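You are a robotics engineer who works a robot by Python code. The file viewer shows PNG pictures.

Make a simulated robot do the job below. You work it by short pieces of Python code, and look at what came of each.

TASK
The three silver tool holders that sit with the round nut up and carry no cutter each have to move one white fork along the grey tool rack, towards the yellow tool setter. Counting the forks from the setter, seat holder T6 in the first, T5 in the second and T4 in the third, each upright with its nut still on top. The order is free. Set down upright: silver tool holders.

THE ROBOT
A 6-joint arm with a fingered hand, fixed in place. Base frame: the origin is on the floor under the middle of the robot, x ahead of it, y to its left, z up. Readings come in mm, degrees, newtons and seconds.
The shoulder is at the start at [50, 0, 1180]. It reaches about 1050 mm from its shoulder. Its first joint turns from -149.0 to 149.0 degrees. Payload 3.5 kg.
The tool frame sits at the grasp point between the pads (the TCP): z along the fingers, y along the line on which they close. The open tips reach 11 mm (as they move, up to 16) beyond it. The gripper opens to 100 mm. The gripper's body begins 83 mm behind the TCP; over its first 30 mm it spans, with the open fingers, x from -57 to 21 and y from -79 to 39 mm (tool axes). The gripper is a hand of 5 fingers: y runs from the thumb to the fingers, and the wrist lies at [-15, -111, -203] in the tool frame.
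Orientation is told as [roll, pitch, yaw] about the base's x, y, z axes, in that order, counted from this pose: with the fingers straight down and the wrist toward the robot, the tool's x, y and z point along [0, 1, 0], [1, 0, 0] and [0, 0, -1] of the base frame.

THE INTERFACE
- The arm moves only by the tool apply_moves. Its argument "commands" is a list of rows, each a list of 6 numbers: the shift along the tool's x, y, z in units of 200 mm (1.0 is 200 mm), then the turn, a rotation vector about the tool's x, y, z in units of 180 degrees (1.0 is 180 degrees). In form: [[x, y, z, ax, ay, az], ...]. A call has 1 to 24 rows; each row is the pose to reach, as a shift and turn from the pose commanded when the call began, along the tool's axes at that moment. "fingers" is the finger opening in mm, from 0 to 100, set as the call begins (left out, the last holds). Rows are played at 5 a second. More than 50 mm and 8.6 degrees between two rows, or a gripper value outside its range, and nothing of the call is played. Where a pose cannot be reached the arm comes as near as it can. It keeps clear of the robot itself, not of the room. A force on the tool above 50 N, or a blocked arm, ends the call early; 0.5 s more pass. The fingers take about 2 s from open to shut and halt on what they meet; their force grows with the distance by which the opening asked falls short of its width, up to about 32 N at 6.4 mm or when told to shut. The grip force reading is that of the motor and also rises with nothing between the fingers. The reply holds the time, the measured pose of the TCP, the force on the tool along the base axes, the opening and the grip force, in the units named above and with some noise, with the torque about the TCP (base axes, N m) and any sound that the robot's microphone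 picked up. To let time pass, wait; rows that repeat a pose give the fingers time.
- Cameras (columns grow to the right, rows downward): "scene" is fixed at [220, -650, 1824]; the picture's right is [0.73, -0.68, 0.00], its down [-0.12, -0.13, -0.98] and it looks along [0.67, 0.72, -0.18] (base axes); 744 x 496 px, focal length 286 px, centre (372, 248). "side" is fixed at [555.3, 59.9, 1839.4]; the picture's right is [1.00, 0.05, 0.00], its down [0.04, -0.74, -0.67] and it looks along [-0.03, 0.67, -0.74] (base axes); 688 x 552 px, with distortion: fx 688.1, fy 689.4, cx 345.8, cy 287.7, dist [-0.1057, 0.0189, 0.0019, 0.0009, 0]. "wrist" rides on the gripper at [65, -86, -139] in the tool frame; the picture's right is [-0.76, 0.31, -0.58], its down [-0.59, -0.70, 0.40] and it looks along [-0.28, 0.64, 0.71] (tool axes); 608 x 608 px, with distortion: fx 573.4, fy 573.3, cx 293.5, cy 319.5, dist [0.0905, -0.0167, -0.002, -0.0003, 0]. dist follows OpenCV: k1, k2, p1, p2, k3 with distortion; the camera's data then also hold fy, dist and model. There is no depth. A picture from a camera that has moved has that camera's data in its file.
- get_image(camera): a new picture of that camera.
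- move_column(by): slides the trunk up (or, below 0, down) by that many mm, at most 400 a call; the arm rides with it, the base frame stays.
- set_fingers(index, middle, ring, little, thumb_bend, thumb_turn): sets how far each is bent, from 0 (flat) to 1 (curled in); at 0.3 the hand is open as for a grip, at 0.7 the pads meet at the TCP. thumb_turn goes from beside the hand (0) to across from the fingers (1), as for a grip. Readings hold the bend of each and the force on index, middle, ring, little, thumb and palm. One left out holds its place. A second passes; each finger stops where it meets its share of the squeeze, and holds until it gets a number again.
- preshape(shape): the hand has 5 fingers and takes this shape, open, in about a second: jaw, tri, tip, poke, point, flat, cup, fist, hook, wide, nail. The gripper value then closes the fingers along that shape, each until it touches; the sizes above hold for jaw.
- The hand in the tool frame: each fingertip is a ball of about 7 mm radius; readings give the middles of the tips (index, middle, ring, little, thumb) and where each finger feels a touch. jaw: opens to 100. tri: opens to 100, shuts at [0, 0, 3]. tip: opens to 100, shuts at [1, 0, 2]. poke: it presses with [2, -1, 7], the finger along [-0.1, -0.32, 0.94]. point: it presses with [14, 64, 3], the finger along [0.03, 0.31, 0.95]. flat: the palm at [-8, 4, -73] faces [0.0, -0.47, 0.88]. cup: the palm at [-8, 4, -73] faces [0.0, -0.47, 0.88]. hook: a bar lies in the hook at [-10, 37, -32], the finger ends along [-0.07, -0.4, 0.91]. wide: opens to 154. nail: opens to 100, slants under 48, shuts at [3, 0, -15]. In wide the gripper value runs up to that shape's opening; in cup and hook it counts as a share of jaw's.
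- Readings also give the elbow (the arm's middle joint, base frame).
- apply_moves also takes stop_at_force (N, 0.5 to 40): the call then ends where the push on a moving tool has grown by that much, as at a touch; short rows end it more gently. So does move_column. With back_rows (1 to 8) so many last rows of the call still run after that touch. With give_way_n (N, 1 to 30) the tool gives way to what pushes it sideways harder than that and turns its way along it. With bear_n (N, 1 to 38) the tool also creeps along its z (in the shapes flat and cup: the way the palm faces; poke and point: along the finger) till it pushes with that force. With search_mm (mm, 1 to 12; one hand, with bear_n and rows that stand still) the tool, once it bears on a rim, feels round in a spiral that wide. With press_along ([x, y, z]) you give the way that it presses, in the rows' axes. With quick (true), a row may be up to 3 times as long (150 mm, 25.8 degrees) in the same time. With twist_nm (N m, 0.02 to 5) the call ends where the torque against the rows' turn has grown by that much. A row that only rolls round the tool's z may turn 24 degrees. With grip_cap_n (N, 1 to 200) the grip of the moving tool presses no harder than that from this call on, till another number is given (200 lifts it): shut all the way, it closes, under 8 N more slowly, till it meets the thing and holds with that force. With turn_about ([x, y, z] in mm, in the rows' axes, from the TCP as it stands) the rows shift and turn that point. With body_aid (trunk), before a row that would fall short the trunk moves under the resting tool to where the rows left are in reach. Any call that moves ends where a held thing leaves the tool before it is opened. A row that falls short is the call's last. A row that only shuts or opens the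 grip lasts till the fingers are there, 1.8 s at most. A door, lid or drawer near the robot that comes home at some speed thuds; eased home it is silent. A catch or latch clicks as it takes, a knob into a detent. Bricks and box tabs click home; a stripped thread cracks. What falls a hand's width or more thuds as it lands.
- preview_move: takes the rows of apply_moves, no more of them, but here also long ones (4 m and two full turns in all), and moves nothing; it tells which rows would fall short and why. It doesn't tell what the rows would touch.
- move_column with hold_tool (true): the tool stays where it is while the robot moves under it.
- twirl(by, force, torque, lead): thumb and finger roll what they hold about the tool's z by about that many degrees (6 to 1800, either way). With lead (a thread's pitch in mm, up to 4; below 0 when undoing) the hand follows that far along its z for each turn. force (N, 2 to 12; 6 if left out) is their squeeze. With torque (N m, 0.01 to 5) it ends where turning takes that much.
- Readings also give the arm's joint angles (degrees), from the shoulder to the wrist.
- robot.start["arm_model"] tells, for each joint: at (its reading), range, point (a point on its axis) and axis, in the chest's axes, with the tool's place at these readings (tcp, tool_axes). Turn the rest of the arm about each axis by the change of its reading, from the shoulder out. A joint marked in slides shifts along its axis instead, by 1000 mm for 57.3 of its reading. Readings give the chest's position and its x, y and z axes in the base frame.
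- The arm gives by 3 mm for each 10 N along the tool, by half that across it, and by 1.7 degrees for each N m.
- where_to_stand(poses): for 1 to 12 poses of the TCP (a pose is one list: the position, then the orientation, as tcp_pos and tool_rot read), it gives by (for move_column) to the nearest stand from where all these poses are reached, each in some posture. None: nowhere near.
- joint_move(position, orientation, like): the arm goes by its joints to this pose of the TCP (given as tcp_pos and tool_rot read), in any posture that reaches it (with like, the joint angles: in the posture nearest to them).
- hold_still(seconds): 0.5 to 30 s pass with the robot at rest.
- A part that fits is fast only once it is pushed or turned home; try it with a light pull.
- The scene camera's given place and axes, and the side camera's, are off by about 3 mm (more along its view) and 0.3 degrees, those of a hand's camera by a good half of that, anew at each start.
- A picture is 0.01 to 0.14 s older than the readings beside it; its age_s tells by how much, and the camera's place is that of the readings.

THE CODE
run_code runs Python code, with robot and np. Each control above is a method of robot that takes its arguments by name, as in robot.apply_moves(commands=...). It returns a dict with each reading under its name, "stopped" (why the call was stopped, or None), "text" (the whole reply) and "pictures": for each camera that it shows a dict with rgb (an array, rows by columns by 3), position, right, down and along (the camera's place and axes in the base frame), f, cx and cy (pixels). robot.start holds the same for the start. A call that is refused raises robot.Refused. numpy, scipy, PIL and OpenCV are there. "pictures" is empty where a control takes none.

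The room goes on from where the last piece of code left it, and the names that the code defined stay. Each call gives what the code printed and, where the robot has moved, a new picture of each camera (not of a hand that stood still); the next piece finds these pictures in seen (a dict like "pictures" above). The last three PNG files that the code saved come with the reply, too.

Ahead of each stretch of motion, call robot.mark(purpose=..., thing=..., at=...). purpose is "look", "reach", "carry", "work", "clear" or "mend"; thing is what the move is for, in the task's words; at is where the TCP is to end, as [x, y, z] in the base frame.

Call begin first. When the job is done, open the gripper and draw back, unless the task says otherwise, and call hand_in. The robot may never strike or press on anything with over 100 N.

Request:
begin()

```text
The code runs in /workdir/runs/start0.
t: 0.0
tcp_pos: [129.8, 733.7, 1265.7]
tool_rot: [-0.2, 0.0, 0.0]
contact_force: [0.5, 0.0, -0.8]
moment: [0.01, 0.02, -0.04]
grip_width: 99.8
finger_force: 0.2
shape: jaw
bend: [0.3, 0.3, 0.3, 0.3, 0.3, 0.98]
finger forces: [0.0, 0.0, 0.0, 0.0, 0.1, 0.0]
fingertips: [[5.8, 54.5, 0.2], [-10.9, 56.0, 3.6], [-27.9, 57.0, -0.4], [-42.4, 52.9, -21.3], [-0.6, -58.0, 2.4]]
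joint angles: [-92.4, 112.1, 0.0, 16.7, -39.4, -108.8, 78.1]
elbow: [25.3, 620.0, 1432.9]
trunk travel left (down, up): [-675.0, 35.0]
chest position: [-1.5, 2.7, 1180.8]
chest axes: [[1.0, 0.0004, 0.0006], [-0.0004, 1.0, -0.0024], [-0.0006, 0.0024, 1.0]]
at 0 s; pictures: scene, wrist, side
```

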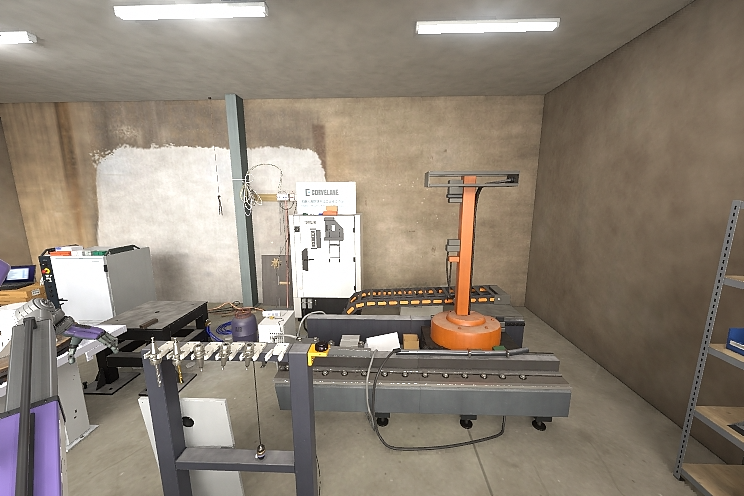

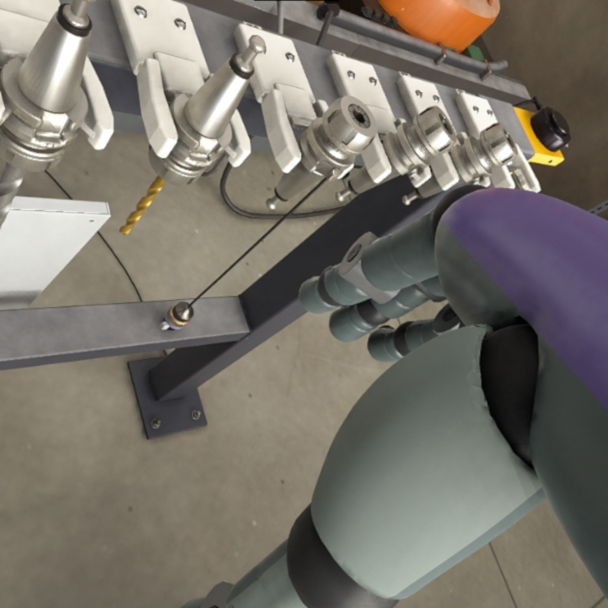

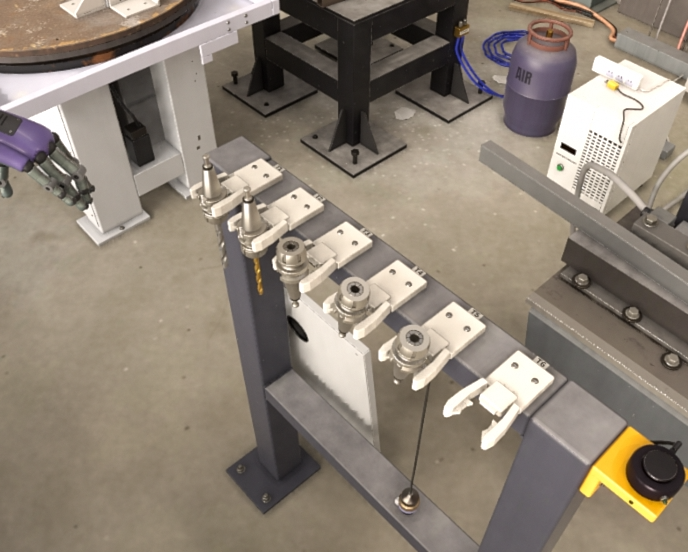

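```python
import cv2, json
from PIL import Image
print(robot.start.keys())
for k,v in robot.start.items():
    if k not in('pictures','text'): print(k, v)
P=robot.start['pictures']
for c,p in P.items():
    print(c,{k:v for k,v in p.items() if k!='rgb'})
    Image.fromarray(p['rgb']).save(f'{c}0.png')
def crop(p,box,s,name):
    im=Image.fromarray(p['rgb']).crop(box)
    im=im.resize((im.width*s,im.height*s),Image.BICUBIC); im.save(name)
crop(P['side'],(170,130,450,400),4,'a.png')
crop(P['side'],(370,290,688,552),4,'b.png')
crop(P['scene'],(130,310,350,400),6,'c.png')
```

```text
dict_keys(['stopped', 'text', 't', 'tcp_pos', 'tool_rot', 'contact_force', 'moment', 'grip_width', 'finger_force', 'shape', 'bend', 'finger forces', 'fingertips', 'joint angles', 'elbow', 'trunk travel left (down, up)', 'chest position', 'chest axes', 'pictures', 'arm_model'])
stopped None
t 0.0
tcp_pos [129.8, 733.7, 1265.7]
tool_rot [-0.2, 0.0, 0.0]
contact_force [0.5, 0.0, -0.8]
moment [0.01, 0.02, -0.04]
grip_width 99.8
finger_force 0.2
shape jaw
bend [0.3, 0.3, 0.3, 0.3, 0.3, 0.98]
finger forces [0.0, 0.0, 0.0, 0.0, 0.1, 0.0]
fingertips [[5.8, 54.5, 0.2], [-10.9, 56.0, 3.6], [-27.9, 57.0, -0.4], [-42.4, 52.9, -21.3], [-0.6, -58.0, 2.4]]
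joint angles [-92.4, 112.1, 0.0, 16.7, -39.4, -108.8, 78.1]
elbow [25.3, 620.0, 1432.9]
trunk travel left (down, up) [-675.0, 35.0]
chest position [-1.5, 2.7, 1180.8]
chest axes [[1.0, 0.0004, 0.0006], [-0.0004, 1.0, -0.0024], [-0.0006, 0.0024, 1.0]]
arm_model {'at': [-92.41, 112.06, 0.0, 16.69, -39.44, -108.79, 78.15], 'range': [[-147.0, 147.0], [38.0, 138.0], [0.0, 0.0], [0.0, 19.0], [-164.0, 164.0], [-115.0, 115.0], [-172.0, 172.0]], 'point': [[50.6, -2.5, -129.7], [50.7, -2.8, 0.3], [36.8, 330.2, 136.3], [24.7, 618.2, 253.9], [24.7, 618.2, 253.9], [20.8, 710.7, 291.7], [59.9, 710.9, 239.8]], 'axis': [[-0.0006, 0.0024, -1.0], [0.9991, 0.0421, -0.0005], [0.0, 0.0, 0.0], [-0.0388, 0.9251, 0.3778], [-0.0388, 0.9251, 0.3778], [0.782, -0.2073, 0.5878], [0.6014, 0.0033, -0.7989]], 'slides': [False, False, False, True, False, False, False], 'tcp': [131.9, 726.5, 88.8], 'tool_axes': [[-0.0004, 1.0, 0.0038], [1.0, 0.0004, -0.0005], [-0.0005, 0.0038, -1.0]]}
scene {'position': array([ 220., -650., 1824.]), 'right': array([ 0.7313, -0.682 ,  0.    ]), 'down': array([-0.1207, -0.1294, -0.9842]), 'along': array([ 0.6713,  0.7198, -0.1769]), 'f': 286.1, 'cx': 372.0, 'cy': 248.0, 'age_s': 0.022}
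wrist {'position': array([  43.4,  798.3, 1403. ]), 'right': array([ 0.3055, -0.7552,  0.5799]), 'down': array([-0.7029, -0.5897, -0.3976]), 'along': array([ 0.6423, -0.2861, -0.7111]), 'f': 573.4, 'cx': 293.5, 'cy': 319.5, 'fy': 573.3, 'dist': array([ 0.0905, -0.0167, -0.002 , -0.0003,  0.    ]), 'model': 'radial', 'age_s': 0.027}
side {'position': array([ 555.3,   59.9, 1839.4]), 'right': array([0.9988, 0.0486, 0.    ]), 'down': array([ 0.0361, -0.743 , -0.6683]), 'along': array([-0.0325,  0.6675, -0.7439]), 'f': 688.1, 'cx': 345.8, 'cy': 287.7, 'fy': 689.4, 'dist': array([-0.1057,  0.0189,  0.0019,  0.0009,  0.    ]), 'model': 'radial', 'age_s': 0.034}
at 0 s; pictures: a.png, b.png, c.png
```

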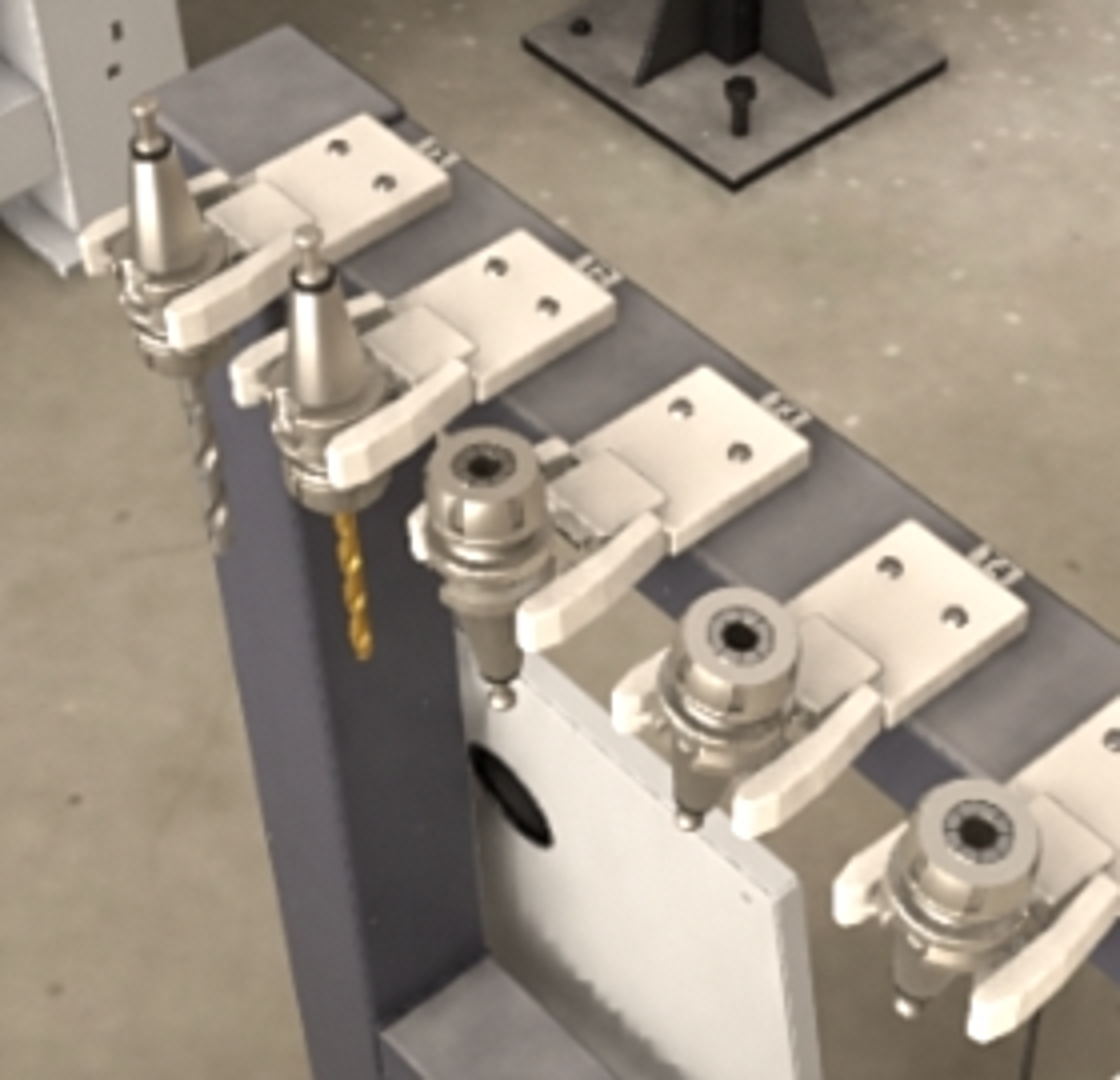

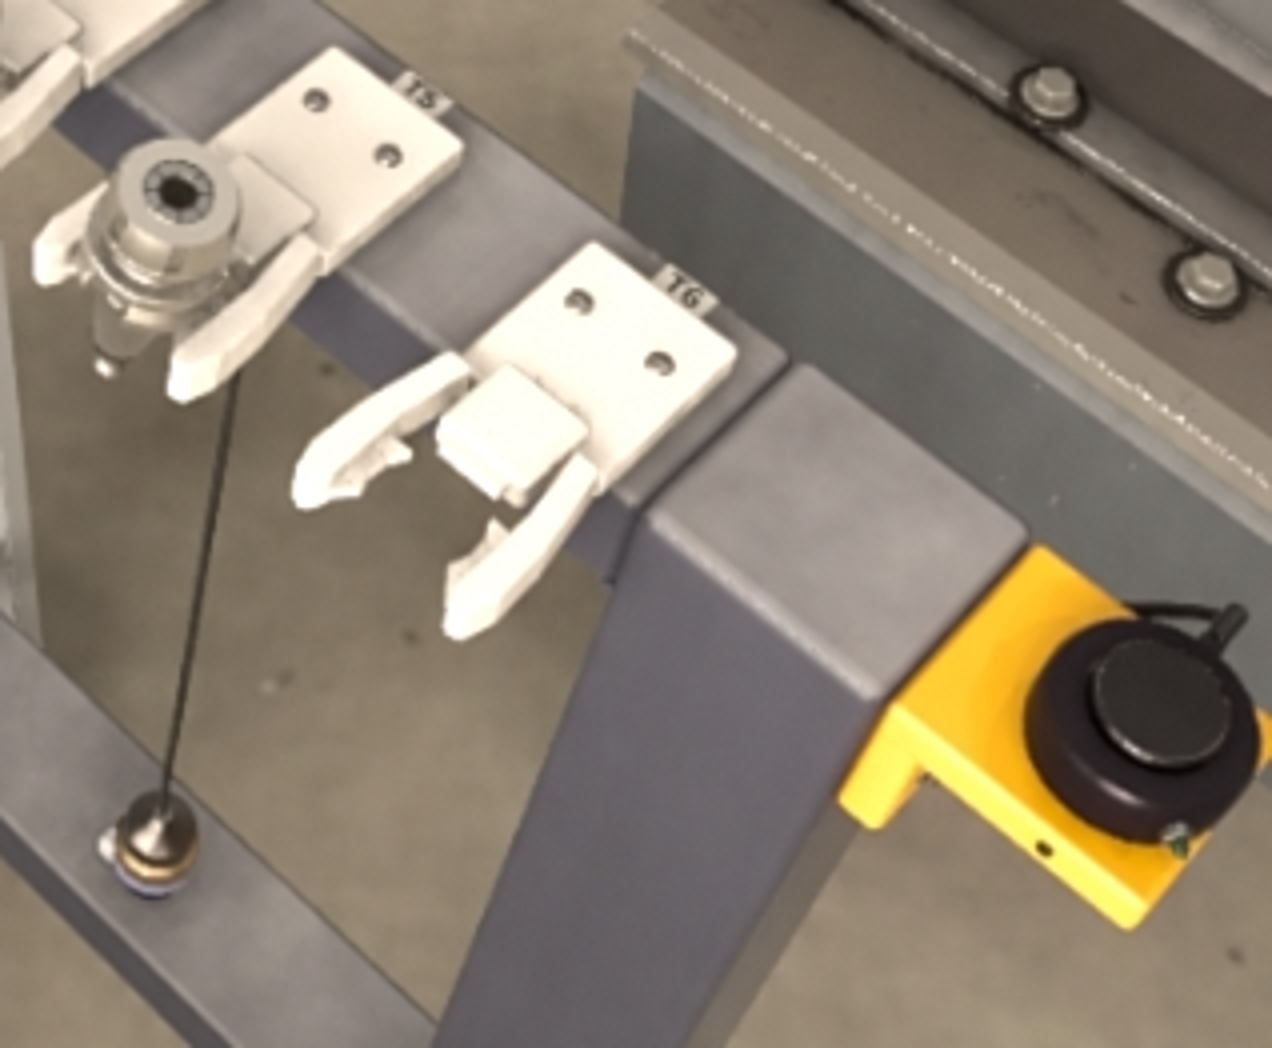

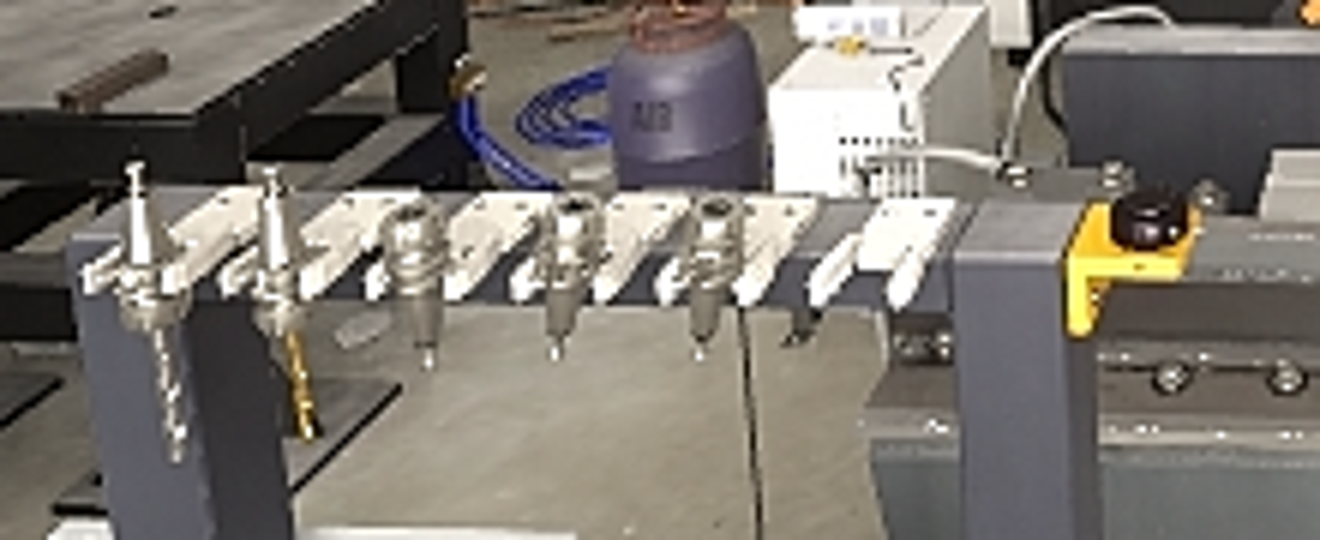

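```python
crop(P['wrist'],(0,0,300,260),4,'a.png')
crop(P['wrist'],(240,10,580,250),4,'b.png')
crop(P['side'],(430,340,570,460),9,'c.png')
```

```text
at 0 s; pictures: a.png, b.png, c.png
```

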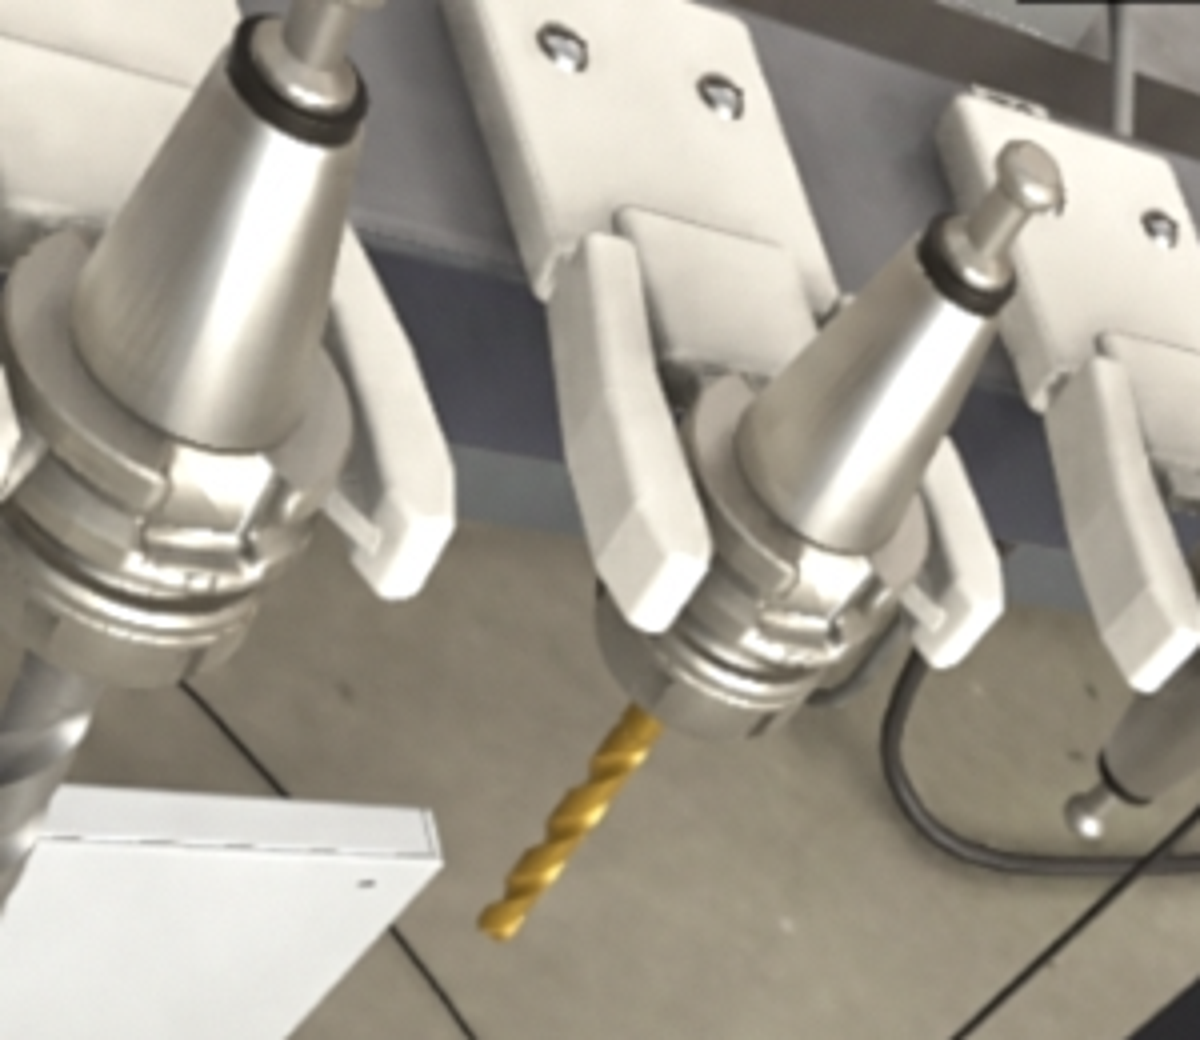

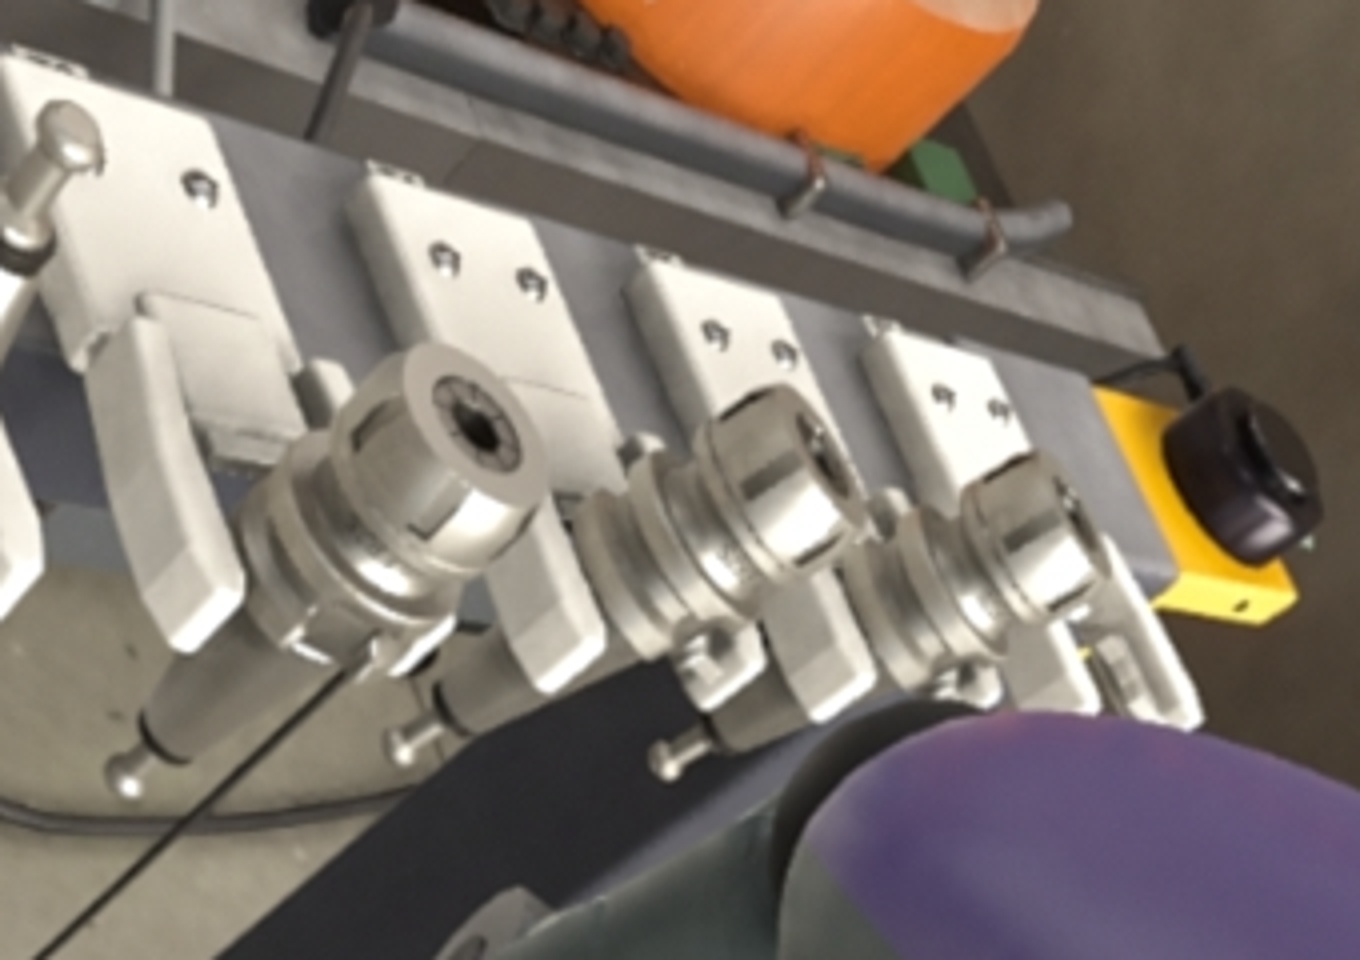

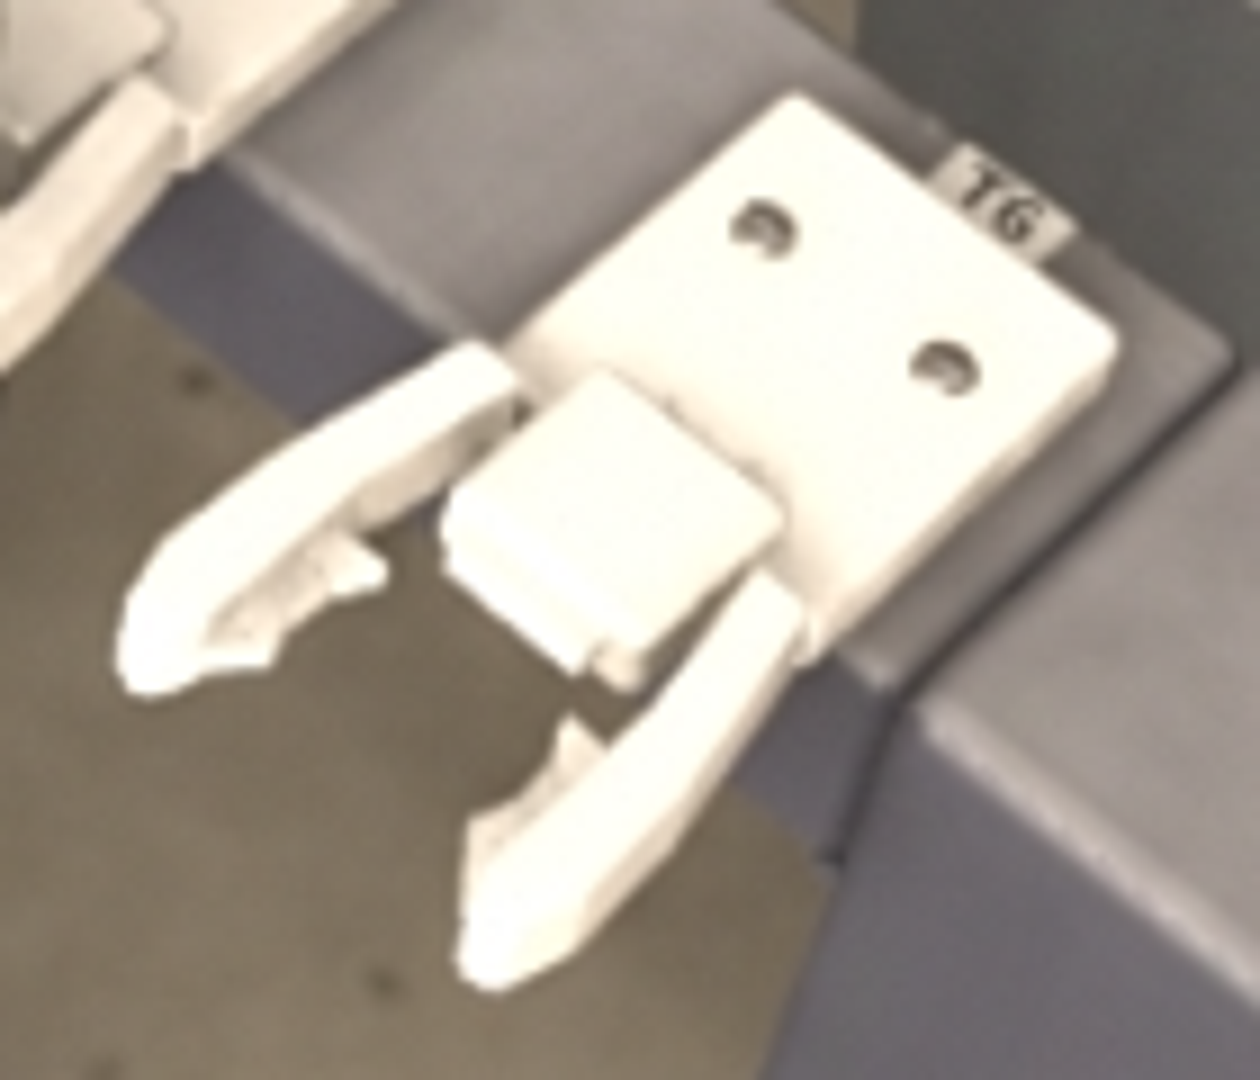

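```python
np.set_printoptions(precision=2,suppress=True,linewidth=160)
def KD(p):
    K=np.array([[p['f'],0,p['cx']],[0,p.get('fy',p['f']),p['cy']],[0,0,1.]]); D=np.array(p.get('dist',np.zeros(5)),float); return K,D
def Rc(p):
    M=np.array([p['right'],p['down'],p['along']],float); u,s,v=np.linalg.svd(M); return u@v
def proj(p,X):
    X=np.atleast_2d(np.array(X,float)); K,D=KD(p)
    Y=(X-p['position'])@Rc(p).T
    return cv2.projectPoints(Y,np.zeros(3),np.zeros(3),K,D)[0].reshape(-1,2)
def ray(p,uv):
    K,D=KD(p); n=cv2.undistortPointsIter(np.array(uv,float).reshape(-1,1,2),K,D,None,None,(3,50,1e-9)).reshape(2)
    d=Rc(p).T@np.array([n[0],n[1],1]); return np.array(p['position'],float),d/np.linalg.norm(d)
def tri(obs):
    A=np.zeros((3,3));b=np.zeros(3);rs=[ray(p,uv) for p,uv in obs]
    for o,d in rs:
        M=np.eye(3)-np.outer(d,d);A+=M;b+=M@o
    X=np.linalg.solve(A,b)
    return X,[round(float(np.linalg.norm(np.cross(X-o,d))),2) for o,d in rs]
def onz(p,uv,z):
    o,d=ray(p,uv); return o+d*(z-o[2])/d[2]
def uc(o,s): return lambda x,y:((x+.5)/s-.5+o[0],(y+.5)/s-.5+o[1])
sa=uc((170,130),4); sb=uc((370,290),4); wa=uc((0,0),4); wb=uc((240,10),4); sc=uc((130,310),6); s9=uc((430,340),9)
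S,W,C=P['side'],P['wrist'],P['scene']
scr={'2a':(sa(496,267),wa(562,47)),'2b':(sa(548,306),wa(720,96)),'3b':(sa(740,453),wb(200,187)),'4a':(sa(889,567),wb(445,258)),'4b':(sa(955,617),wb(532,283)),
'5a':(sb(316,100),wb(715,333)),'5b':(sb(388,156),wb(785,352)),'6a':(sb(579,301),wb(943,396)),'6b':(sb(659,363),wb(1000,408))}
for k,(a,b) in scr.items(): print(k,*tri([(S,a),(W,b)]))
hol={'n3':(sa(484,467),wb(478,423),sc(415,208)),'n4':(sa(739,636),wb(815,440),sc(577,207)),'n5':(sa(972,831),wb(1068,502),sc(717,207)),
's3':(sa(501,697),wb(125,776),sc(429,360)),'s4':(sa(688,818),wb(402,745),sc(555,352)),'s5':(sa(906,1005),wb(666,760),sc(699,352)),
's2':(sa(306,240),wa(1030,175),sc(270,174))}
for k,(a,b,c) in hol.items(): print(k,*tri([(S,a),(W,b)]),*tri([(S,a),(W,b),(C,c)]))
```

```text
2a [ 432.47  888.71 1128.3 ] [0.68, 0.68]
2b [ 455.09  866.49 1128.19] [0.64, 0.64]
3b [ 533.29  789.47 1127.56] [1.05, 1.05]
4a [ 588.56  734.09 1127.76] [1.06, 1.06]
4b [ 611.75  711.49 1127.42] [1.04, 1.04]
5a [ 665.46  658.42 1127.34] [1.18, 1.18]
5b [ 688.29  635.65 1127.25] [1.33, 1.33]
6a [ 745.23  578.81 1127.45] [0.93, 0.93]
6b [ 768.15  556.44 1127.67] [1.45, 1.45]
n3 [ 448.17  725.19 1180.08] [1.41, 1.41] [ 452.08  724.46 1180.89] [4.58, 1.95, 5.33]
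n4 [ 538.85  652.65 1181.35] [2.78, 2.78] [ 542.3   651.58 1180.51] [4.84, 2.48, 3.84]
n5 [ 612.56  576.53 1181.97] [2.82, 2.82] [ 615.98  575.38 1182.05] [5.07, 2.13, 4.1]
s3 [ 447.44  725.13 1059.42] [1.26, 1.26] [ 450.46  724.73 1059.64] [3.75, 1.53, 4.48]
s4 [ 520.56  668.22 1063.85] [1.49, 1.49] [ 522.86  667.72 1063.26] [3.15, 1.07, 2.85]
s5 [ 598.87  592.61 1063.37] [2.07, 2.07] [ 601.14  592.07 1063.5 ] [3.69, 1.43, 3.15]
s2 [ 376.7   810.83 1206.27] [1.45, 1.45] [ 379.81  810.52 1204.77] [3.73, 1.6, 3.6]
at 0 s; pictures: none, as the robot has not moved
```

```python
def avg(cam,n=8):
    ps=[robot.get_image(camera=cam)['pictures'][cam] for _ in range(n)]
    p=dict(ps[-1]); p['rgb']=np.mean([q['rgb'].astype(float) for q in ps],0).round().astype(np.uint8)
    for k in('position','right','down','along'): p[k]=np.mean([q[k] for q in ps],0)
    return p
S=avg('side');W=avg('wrist');C=avg('scene')
print(W['position'],W['along'])
pts={k:tri([(S,a),(W,b)])[0] for k,(a,b) in scr.items()}
A=[];B=[]
for k,X in pts.items():
    A.append([1,(int(k[0])-6),(-.5 if k[1]=='a' else .5)]);B.append(X)
co=np.linalg.lstsq(np.array(A),np.array(B),rcond=None)[0];print(co,np.linalg.norm(co[1]))
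U=co[1].copy();U[2]=0;U/=np.linalg.norm(U);V=np.array([U[1],-U[0],0]);Z=np.array([0,0,1.]);O6=co[0].copy();O6[2]=0
print(U,V,O6)
def RB(u,v,z,k=6): return O6+U*(u+110*(k-6))+V*v+Z*z
def BR(X,k=6): d=np.array(X)-O6; return np.array([d@U-110*(k-6),d@V,d[2]])
def rect(p,k,z,name=None,ur=(-60,60),vr=(-40,150),s=6,gamma=1):
    us=np.arange(ur[0],ur[1],1/s);vs=np.arange(vr[0],vr[1],1/s)
    uu,vv=np.meshgrid(us,vs)
    X=O6+U*(uu[...,None]+110*(k-6))+V*vv[...,None]+Z*z
    uv=proj(p,X.reshape(-1,3)).reshape(*uu.shape,2).astype(np.float32)
    im=cv2.remap(p['rgb'],uv[...,0],uv[...,1],cv2.INTER_CUBIC)
    im=(255*(im/255.)**gamma).astype(np.uint8)
    for u in range(ur[0],ur[1],10):
        cv2.line(im,(int((u-ur[0])*s),0),(int((u-ur[0])*s),im.shape[0]),(0,160,255) if u else (255,0,0),1); cv2.putText(im,str(u),(int((u-ur[0])*s)+2,12),0,.4,(255,0,0))
    for v in range(vr[0],vr[1],10):
        cv2.line(im,(0,int((v-vr[0])*s)),(im.shape[1],int((v-vr[0])*s)),(0,160,255),1); cv2.putText(im,str(v),(2,int((v-vr[0])*s)-2),0,.4,(255,0,0))
    if name: Image.fromarray(im).save(name)
    return im
rect(S,6,1128,'a.png',gamma=2.5)
crop(W,(265,80,405,220),9,'b.png');crop(W,(370,90,550,215),8,'c.png')
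for k,(a,b,c) in hol.items(): print(k,BR(tri([(S,a),(W,b)])[0],int(k[1])))
```

```text
[  43.4  798.3 1403. ] [ 0.64 -0.29 -0.71]
[[ 756.04  568.43 1127.33]
 [  78.09  -77.35   -0.18]
 [  22.91  -22.43   -0.14]] 109.91307439974493
[ 0.71 -0.7   0.  ] [-0.7  -0.71  0.  ] [756.04 568.43   0.  ]
n3 [   0.95  105.28 1180.08]
n4 [   6.42   93.   1181.35]
n5 [   2.36   95.22 1181.97]
s3 [   0.47  105.84 1059.42]
s4 [ -17.53   94.82 1063.85]
s5 [ -18.69   93.43 1063.37]
s2 [  -0.1    94.74 1206.27]
at 0 s; pictures: a.png, b.png, c.png
```

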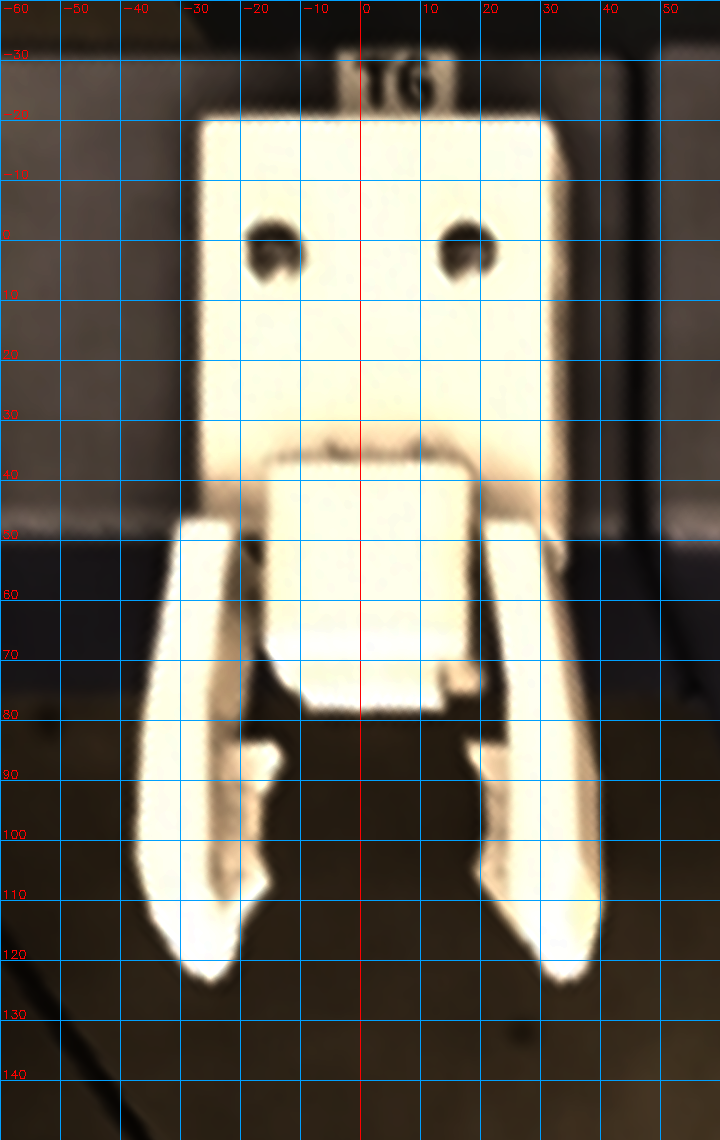

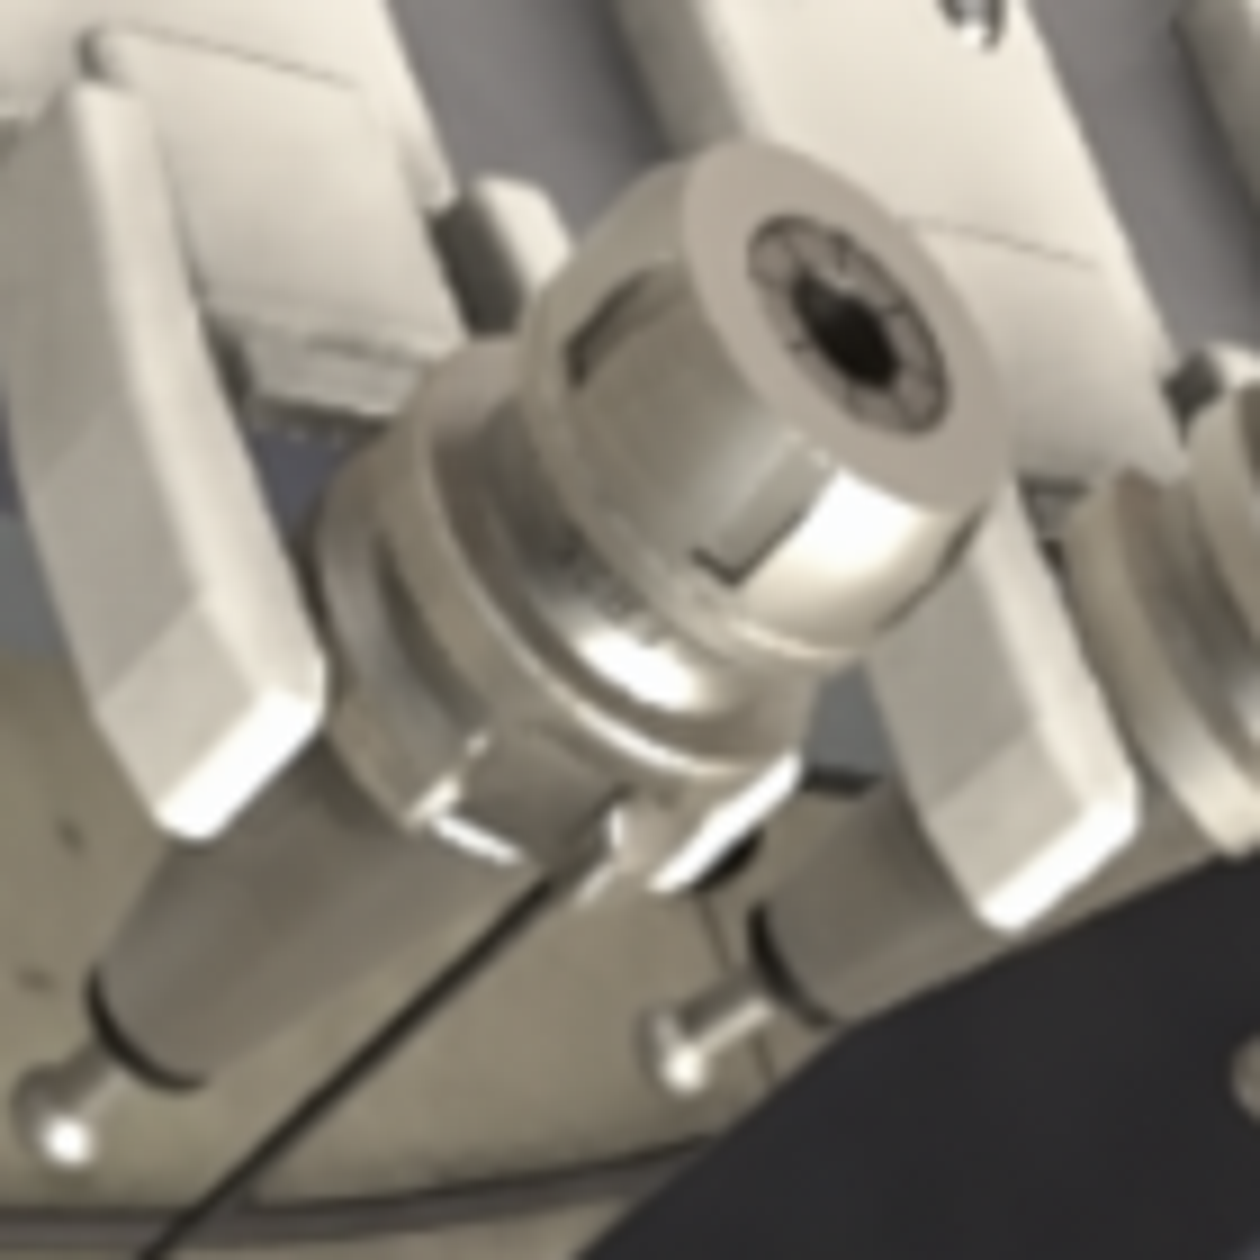

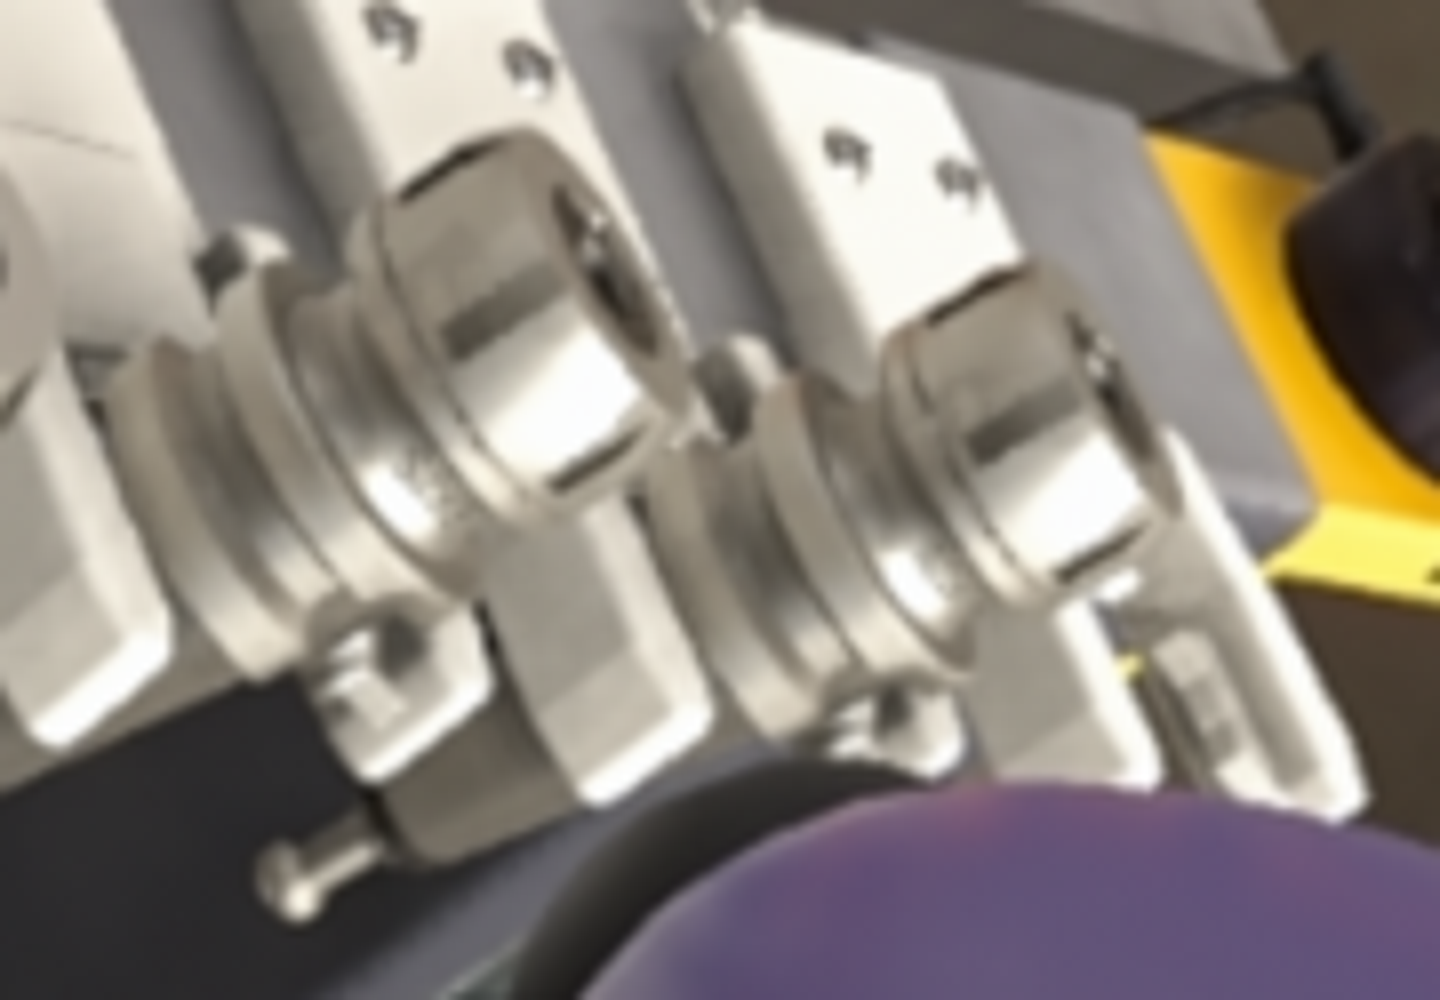

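```python
def overlay(p,box,s,curves,name,gamma=1):
    im=Image.fromarray(p['rgb']).crop(box); im=np.array(im.resize((im.width*s,im.height*s),Image.BICUBIC))
    im=(255*(im/255.)**gamma).astype(np.uint8)
    for X,col in curves:
        uv=(proj(p,X)-np.array(box[:2])+.5)*s-.5
        if len(uv)==1: cv2.circle(im,tuple(int(round(a)) for a in uv[0]),3,col,-1)
        else: cv2.polylines(im,[np.round(uv*16).astype(np.int32)],False,col,1,cv2.LINE_AA,4)
    Image.fromarray(im).save(name)
def ring(c,ax,r):
    ax=np.array(ax,float)/np.linalg.norm(ax);a=np.cross(ax,[0.3,1,0.1]);a/=np.linalg.norm(a);b=np.cross(ax,a)
    t=np.linspace(0,2*np.pi,60)[:,None];return c+r*(np.cos(t)*a+np.sin(t)*b)
wb9=uc((265,80),9)
n3=ray(W,wb9(845,325)); 
def onplane(p,uv,P0,n):
    o,d=ray(p,uv);return o+d*((P0-o)@n)/(d@n)
# place on the fork's mid plane u=0
print('n3',BR(onplane(W,wb9(845,325),RB(0,0,0,3),U),3),'s3',BR(onplane(W,wb9(65,1115),RB(0,0,0,3),U),3))
N3=onplane(W,wb9(845,325),RB(0,0,0,3),U)
prof=[(0,18),(20,19.5),(22,16),(32,22),(36,22),(42,18),(46,23),(50,23),(52,15),(100,9)]
cols=[(255,0,0),(0,255,0),(0,0,255),(255,255,0),(255,0,255),(0,255,255)]*3
overlay(W,(265,80,405,220),9,[(ring(N3-Z*h,Z,r),c) for (h,r),c in zip(prof,cols)],'a.png')
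# fork arm points
wc8=uc((370,90),8)
for nm,a,b in [('T3 L tip top',sa(418,515),wb9(275,705)),('T4 L tip top',sa(625,695),wb9(1095,815)),('T2 R tip top',sa(338,448),wa(985,610)),('T2 L tip top',sa(240,365),wa(690,570)),('T1 R tip',sa(178,308),wa(432,535)),('T6 R tip top',s9(495,935),wc8(1350,790))]:
    X,e=tri([(S,a),(W,b)]);print(nm,BR(X,int(nm[1])),e)
crop(S,(260,220,400,350),9,'b.png');crop(S,(370,300,490,410),10,'c.png')
```

```text
n3 [  -0.    104.42 1180.77] s3 [  -0.    105.54 1061.6 ]
T3 L tip top [ -32.22  112.96 1135.24] [0.03, 0.03]
T4 L tip top [ -30.13  112.42 1133.2 ] [0.63, 0.63]
T2 R tip top [  30.56  113.19 1134.75] [0.23, 0.23]
T2 L tip top [ -29.69  113.99 1135.63] [0.45, 0.45]
T1 R tip [  37.59  113.25 1135.33] [1.23, 1.23]
T6 R tip top [  32.77  115.3  1133.05] [3.04, 3.04]
at 0 s; pictures: a.png, b.png, c.png
```

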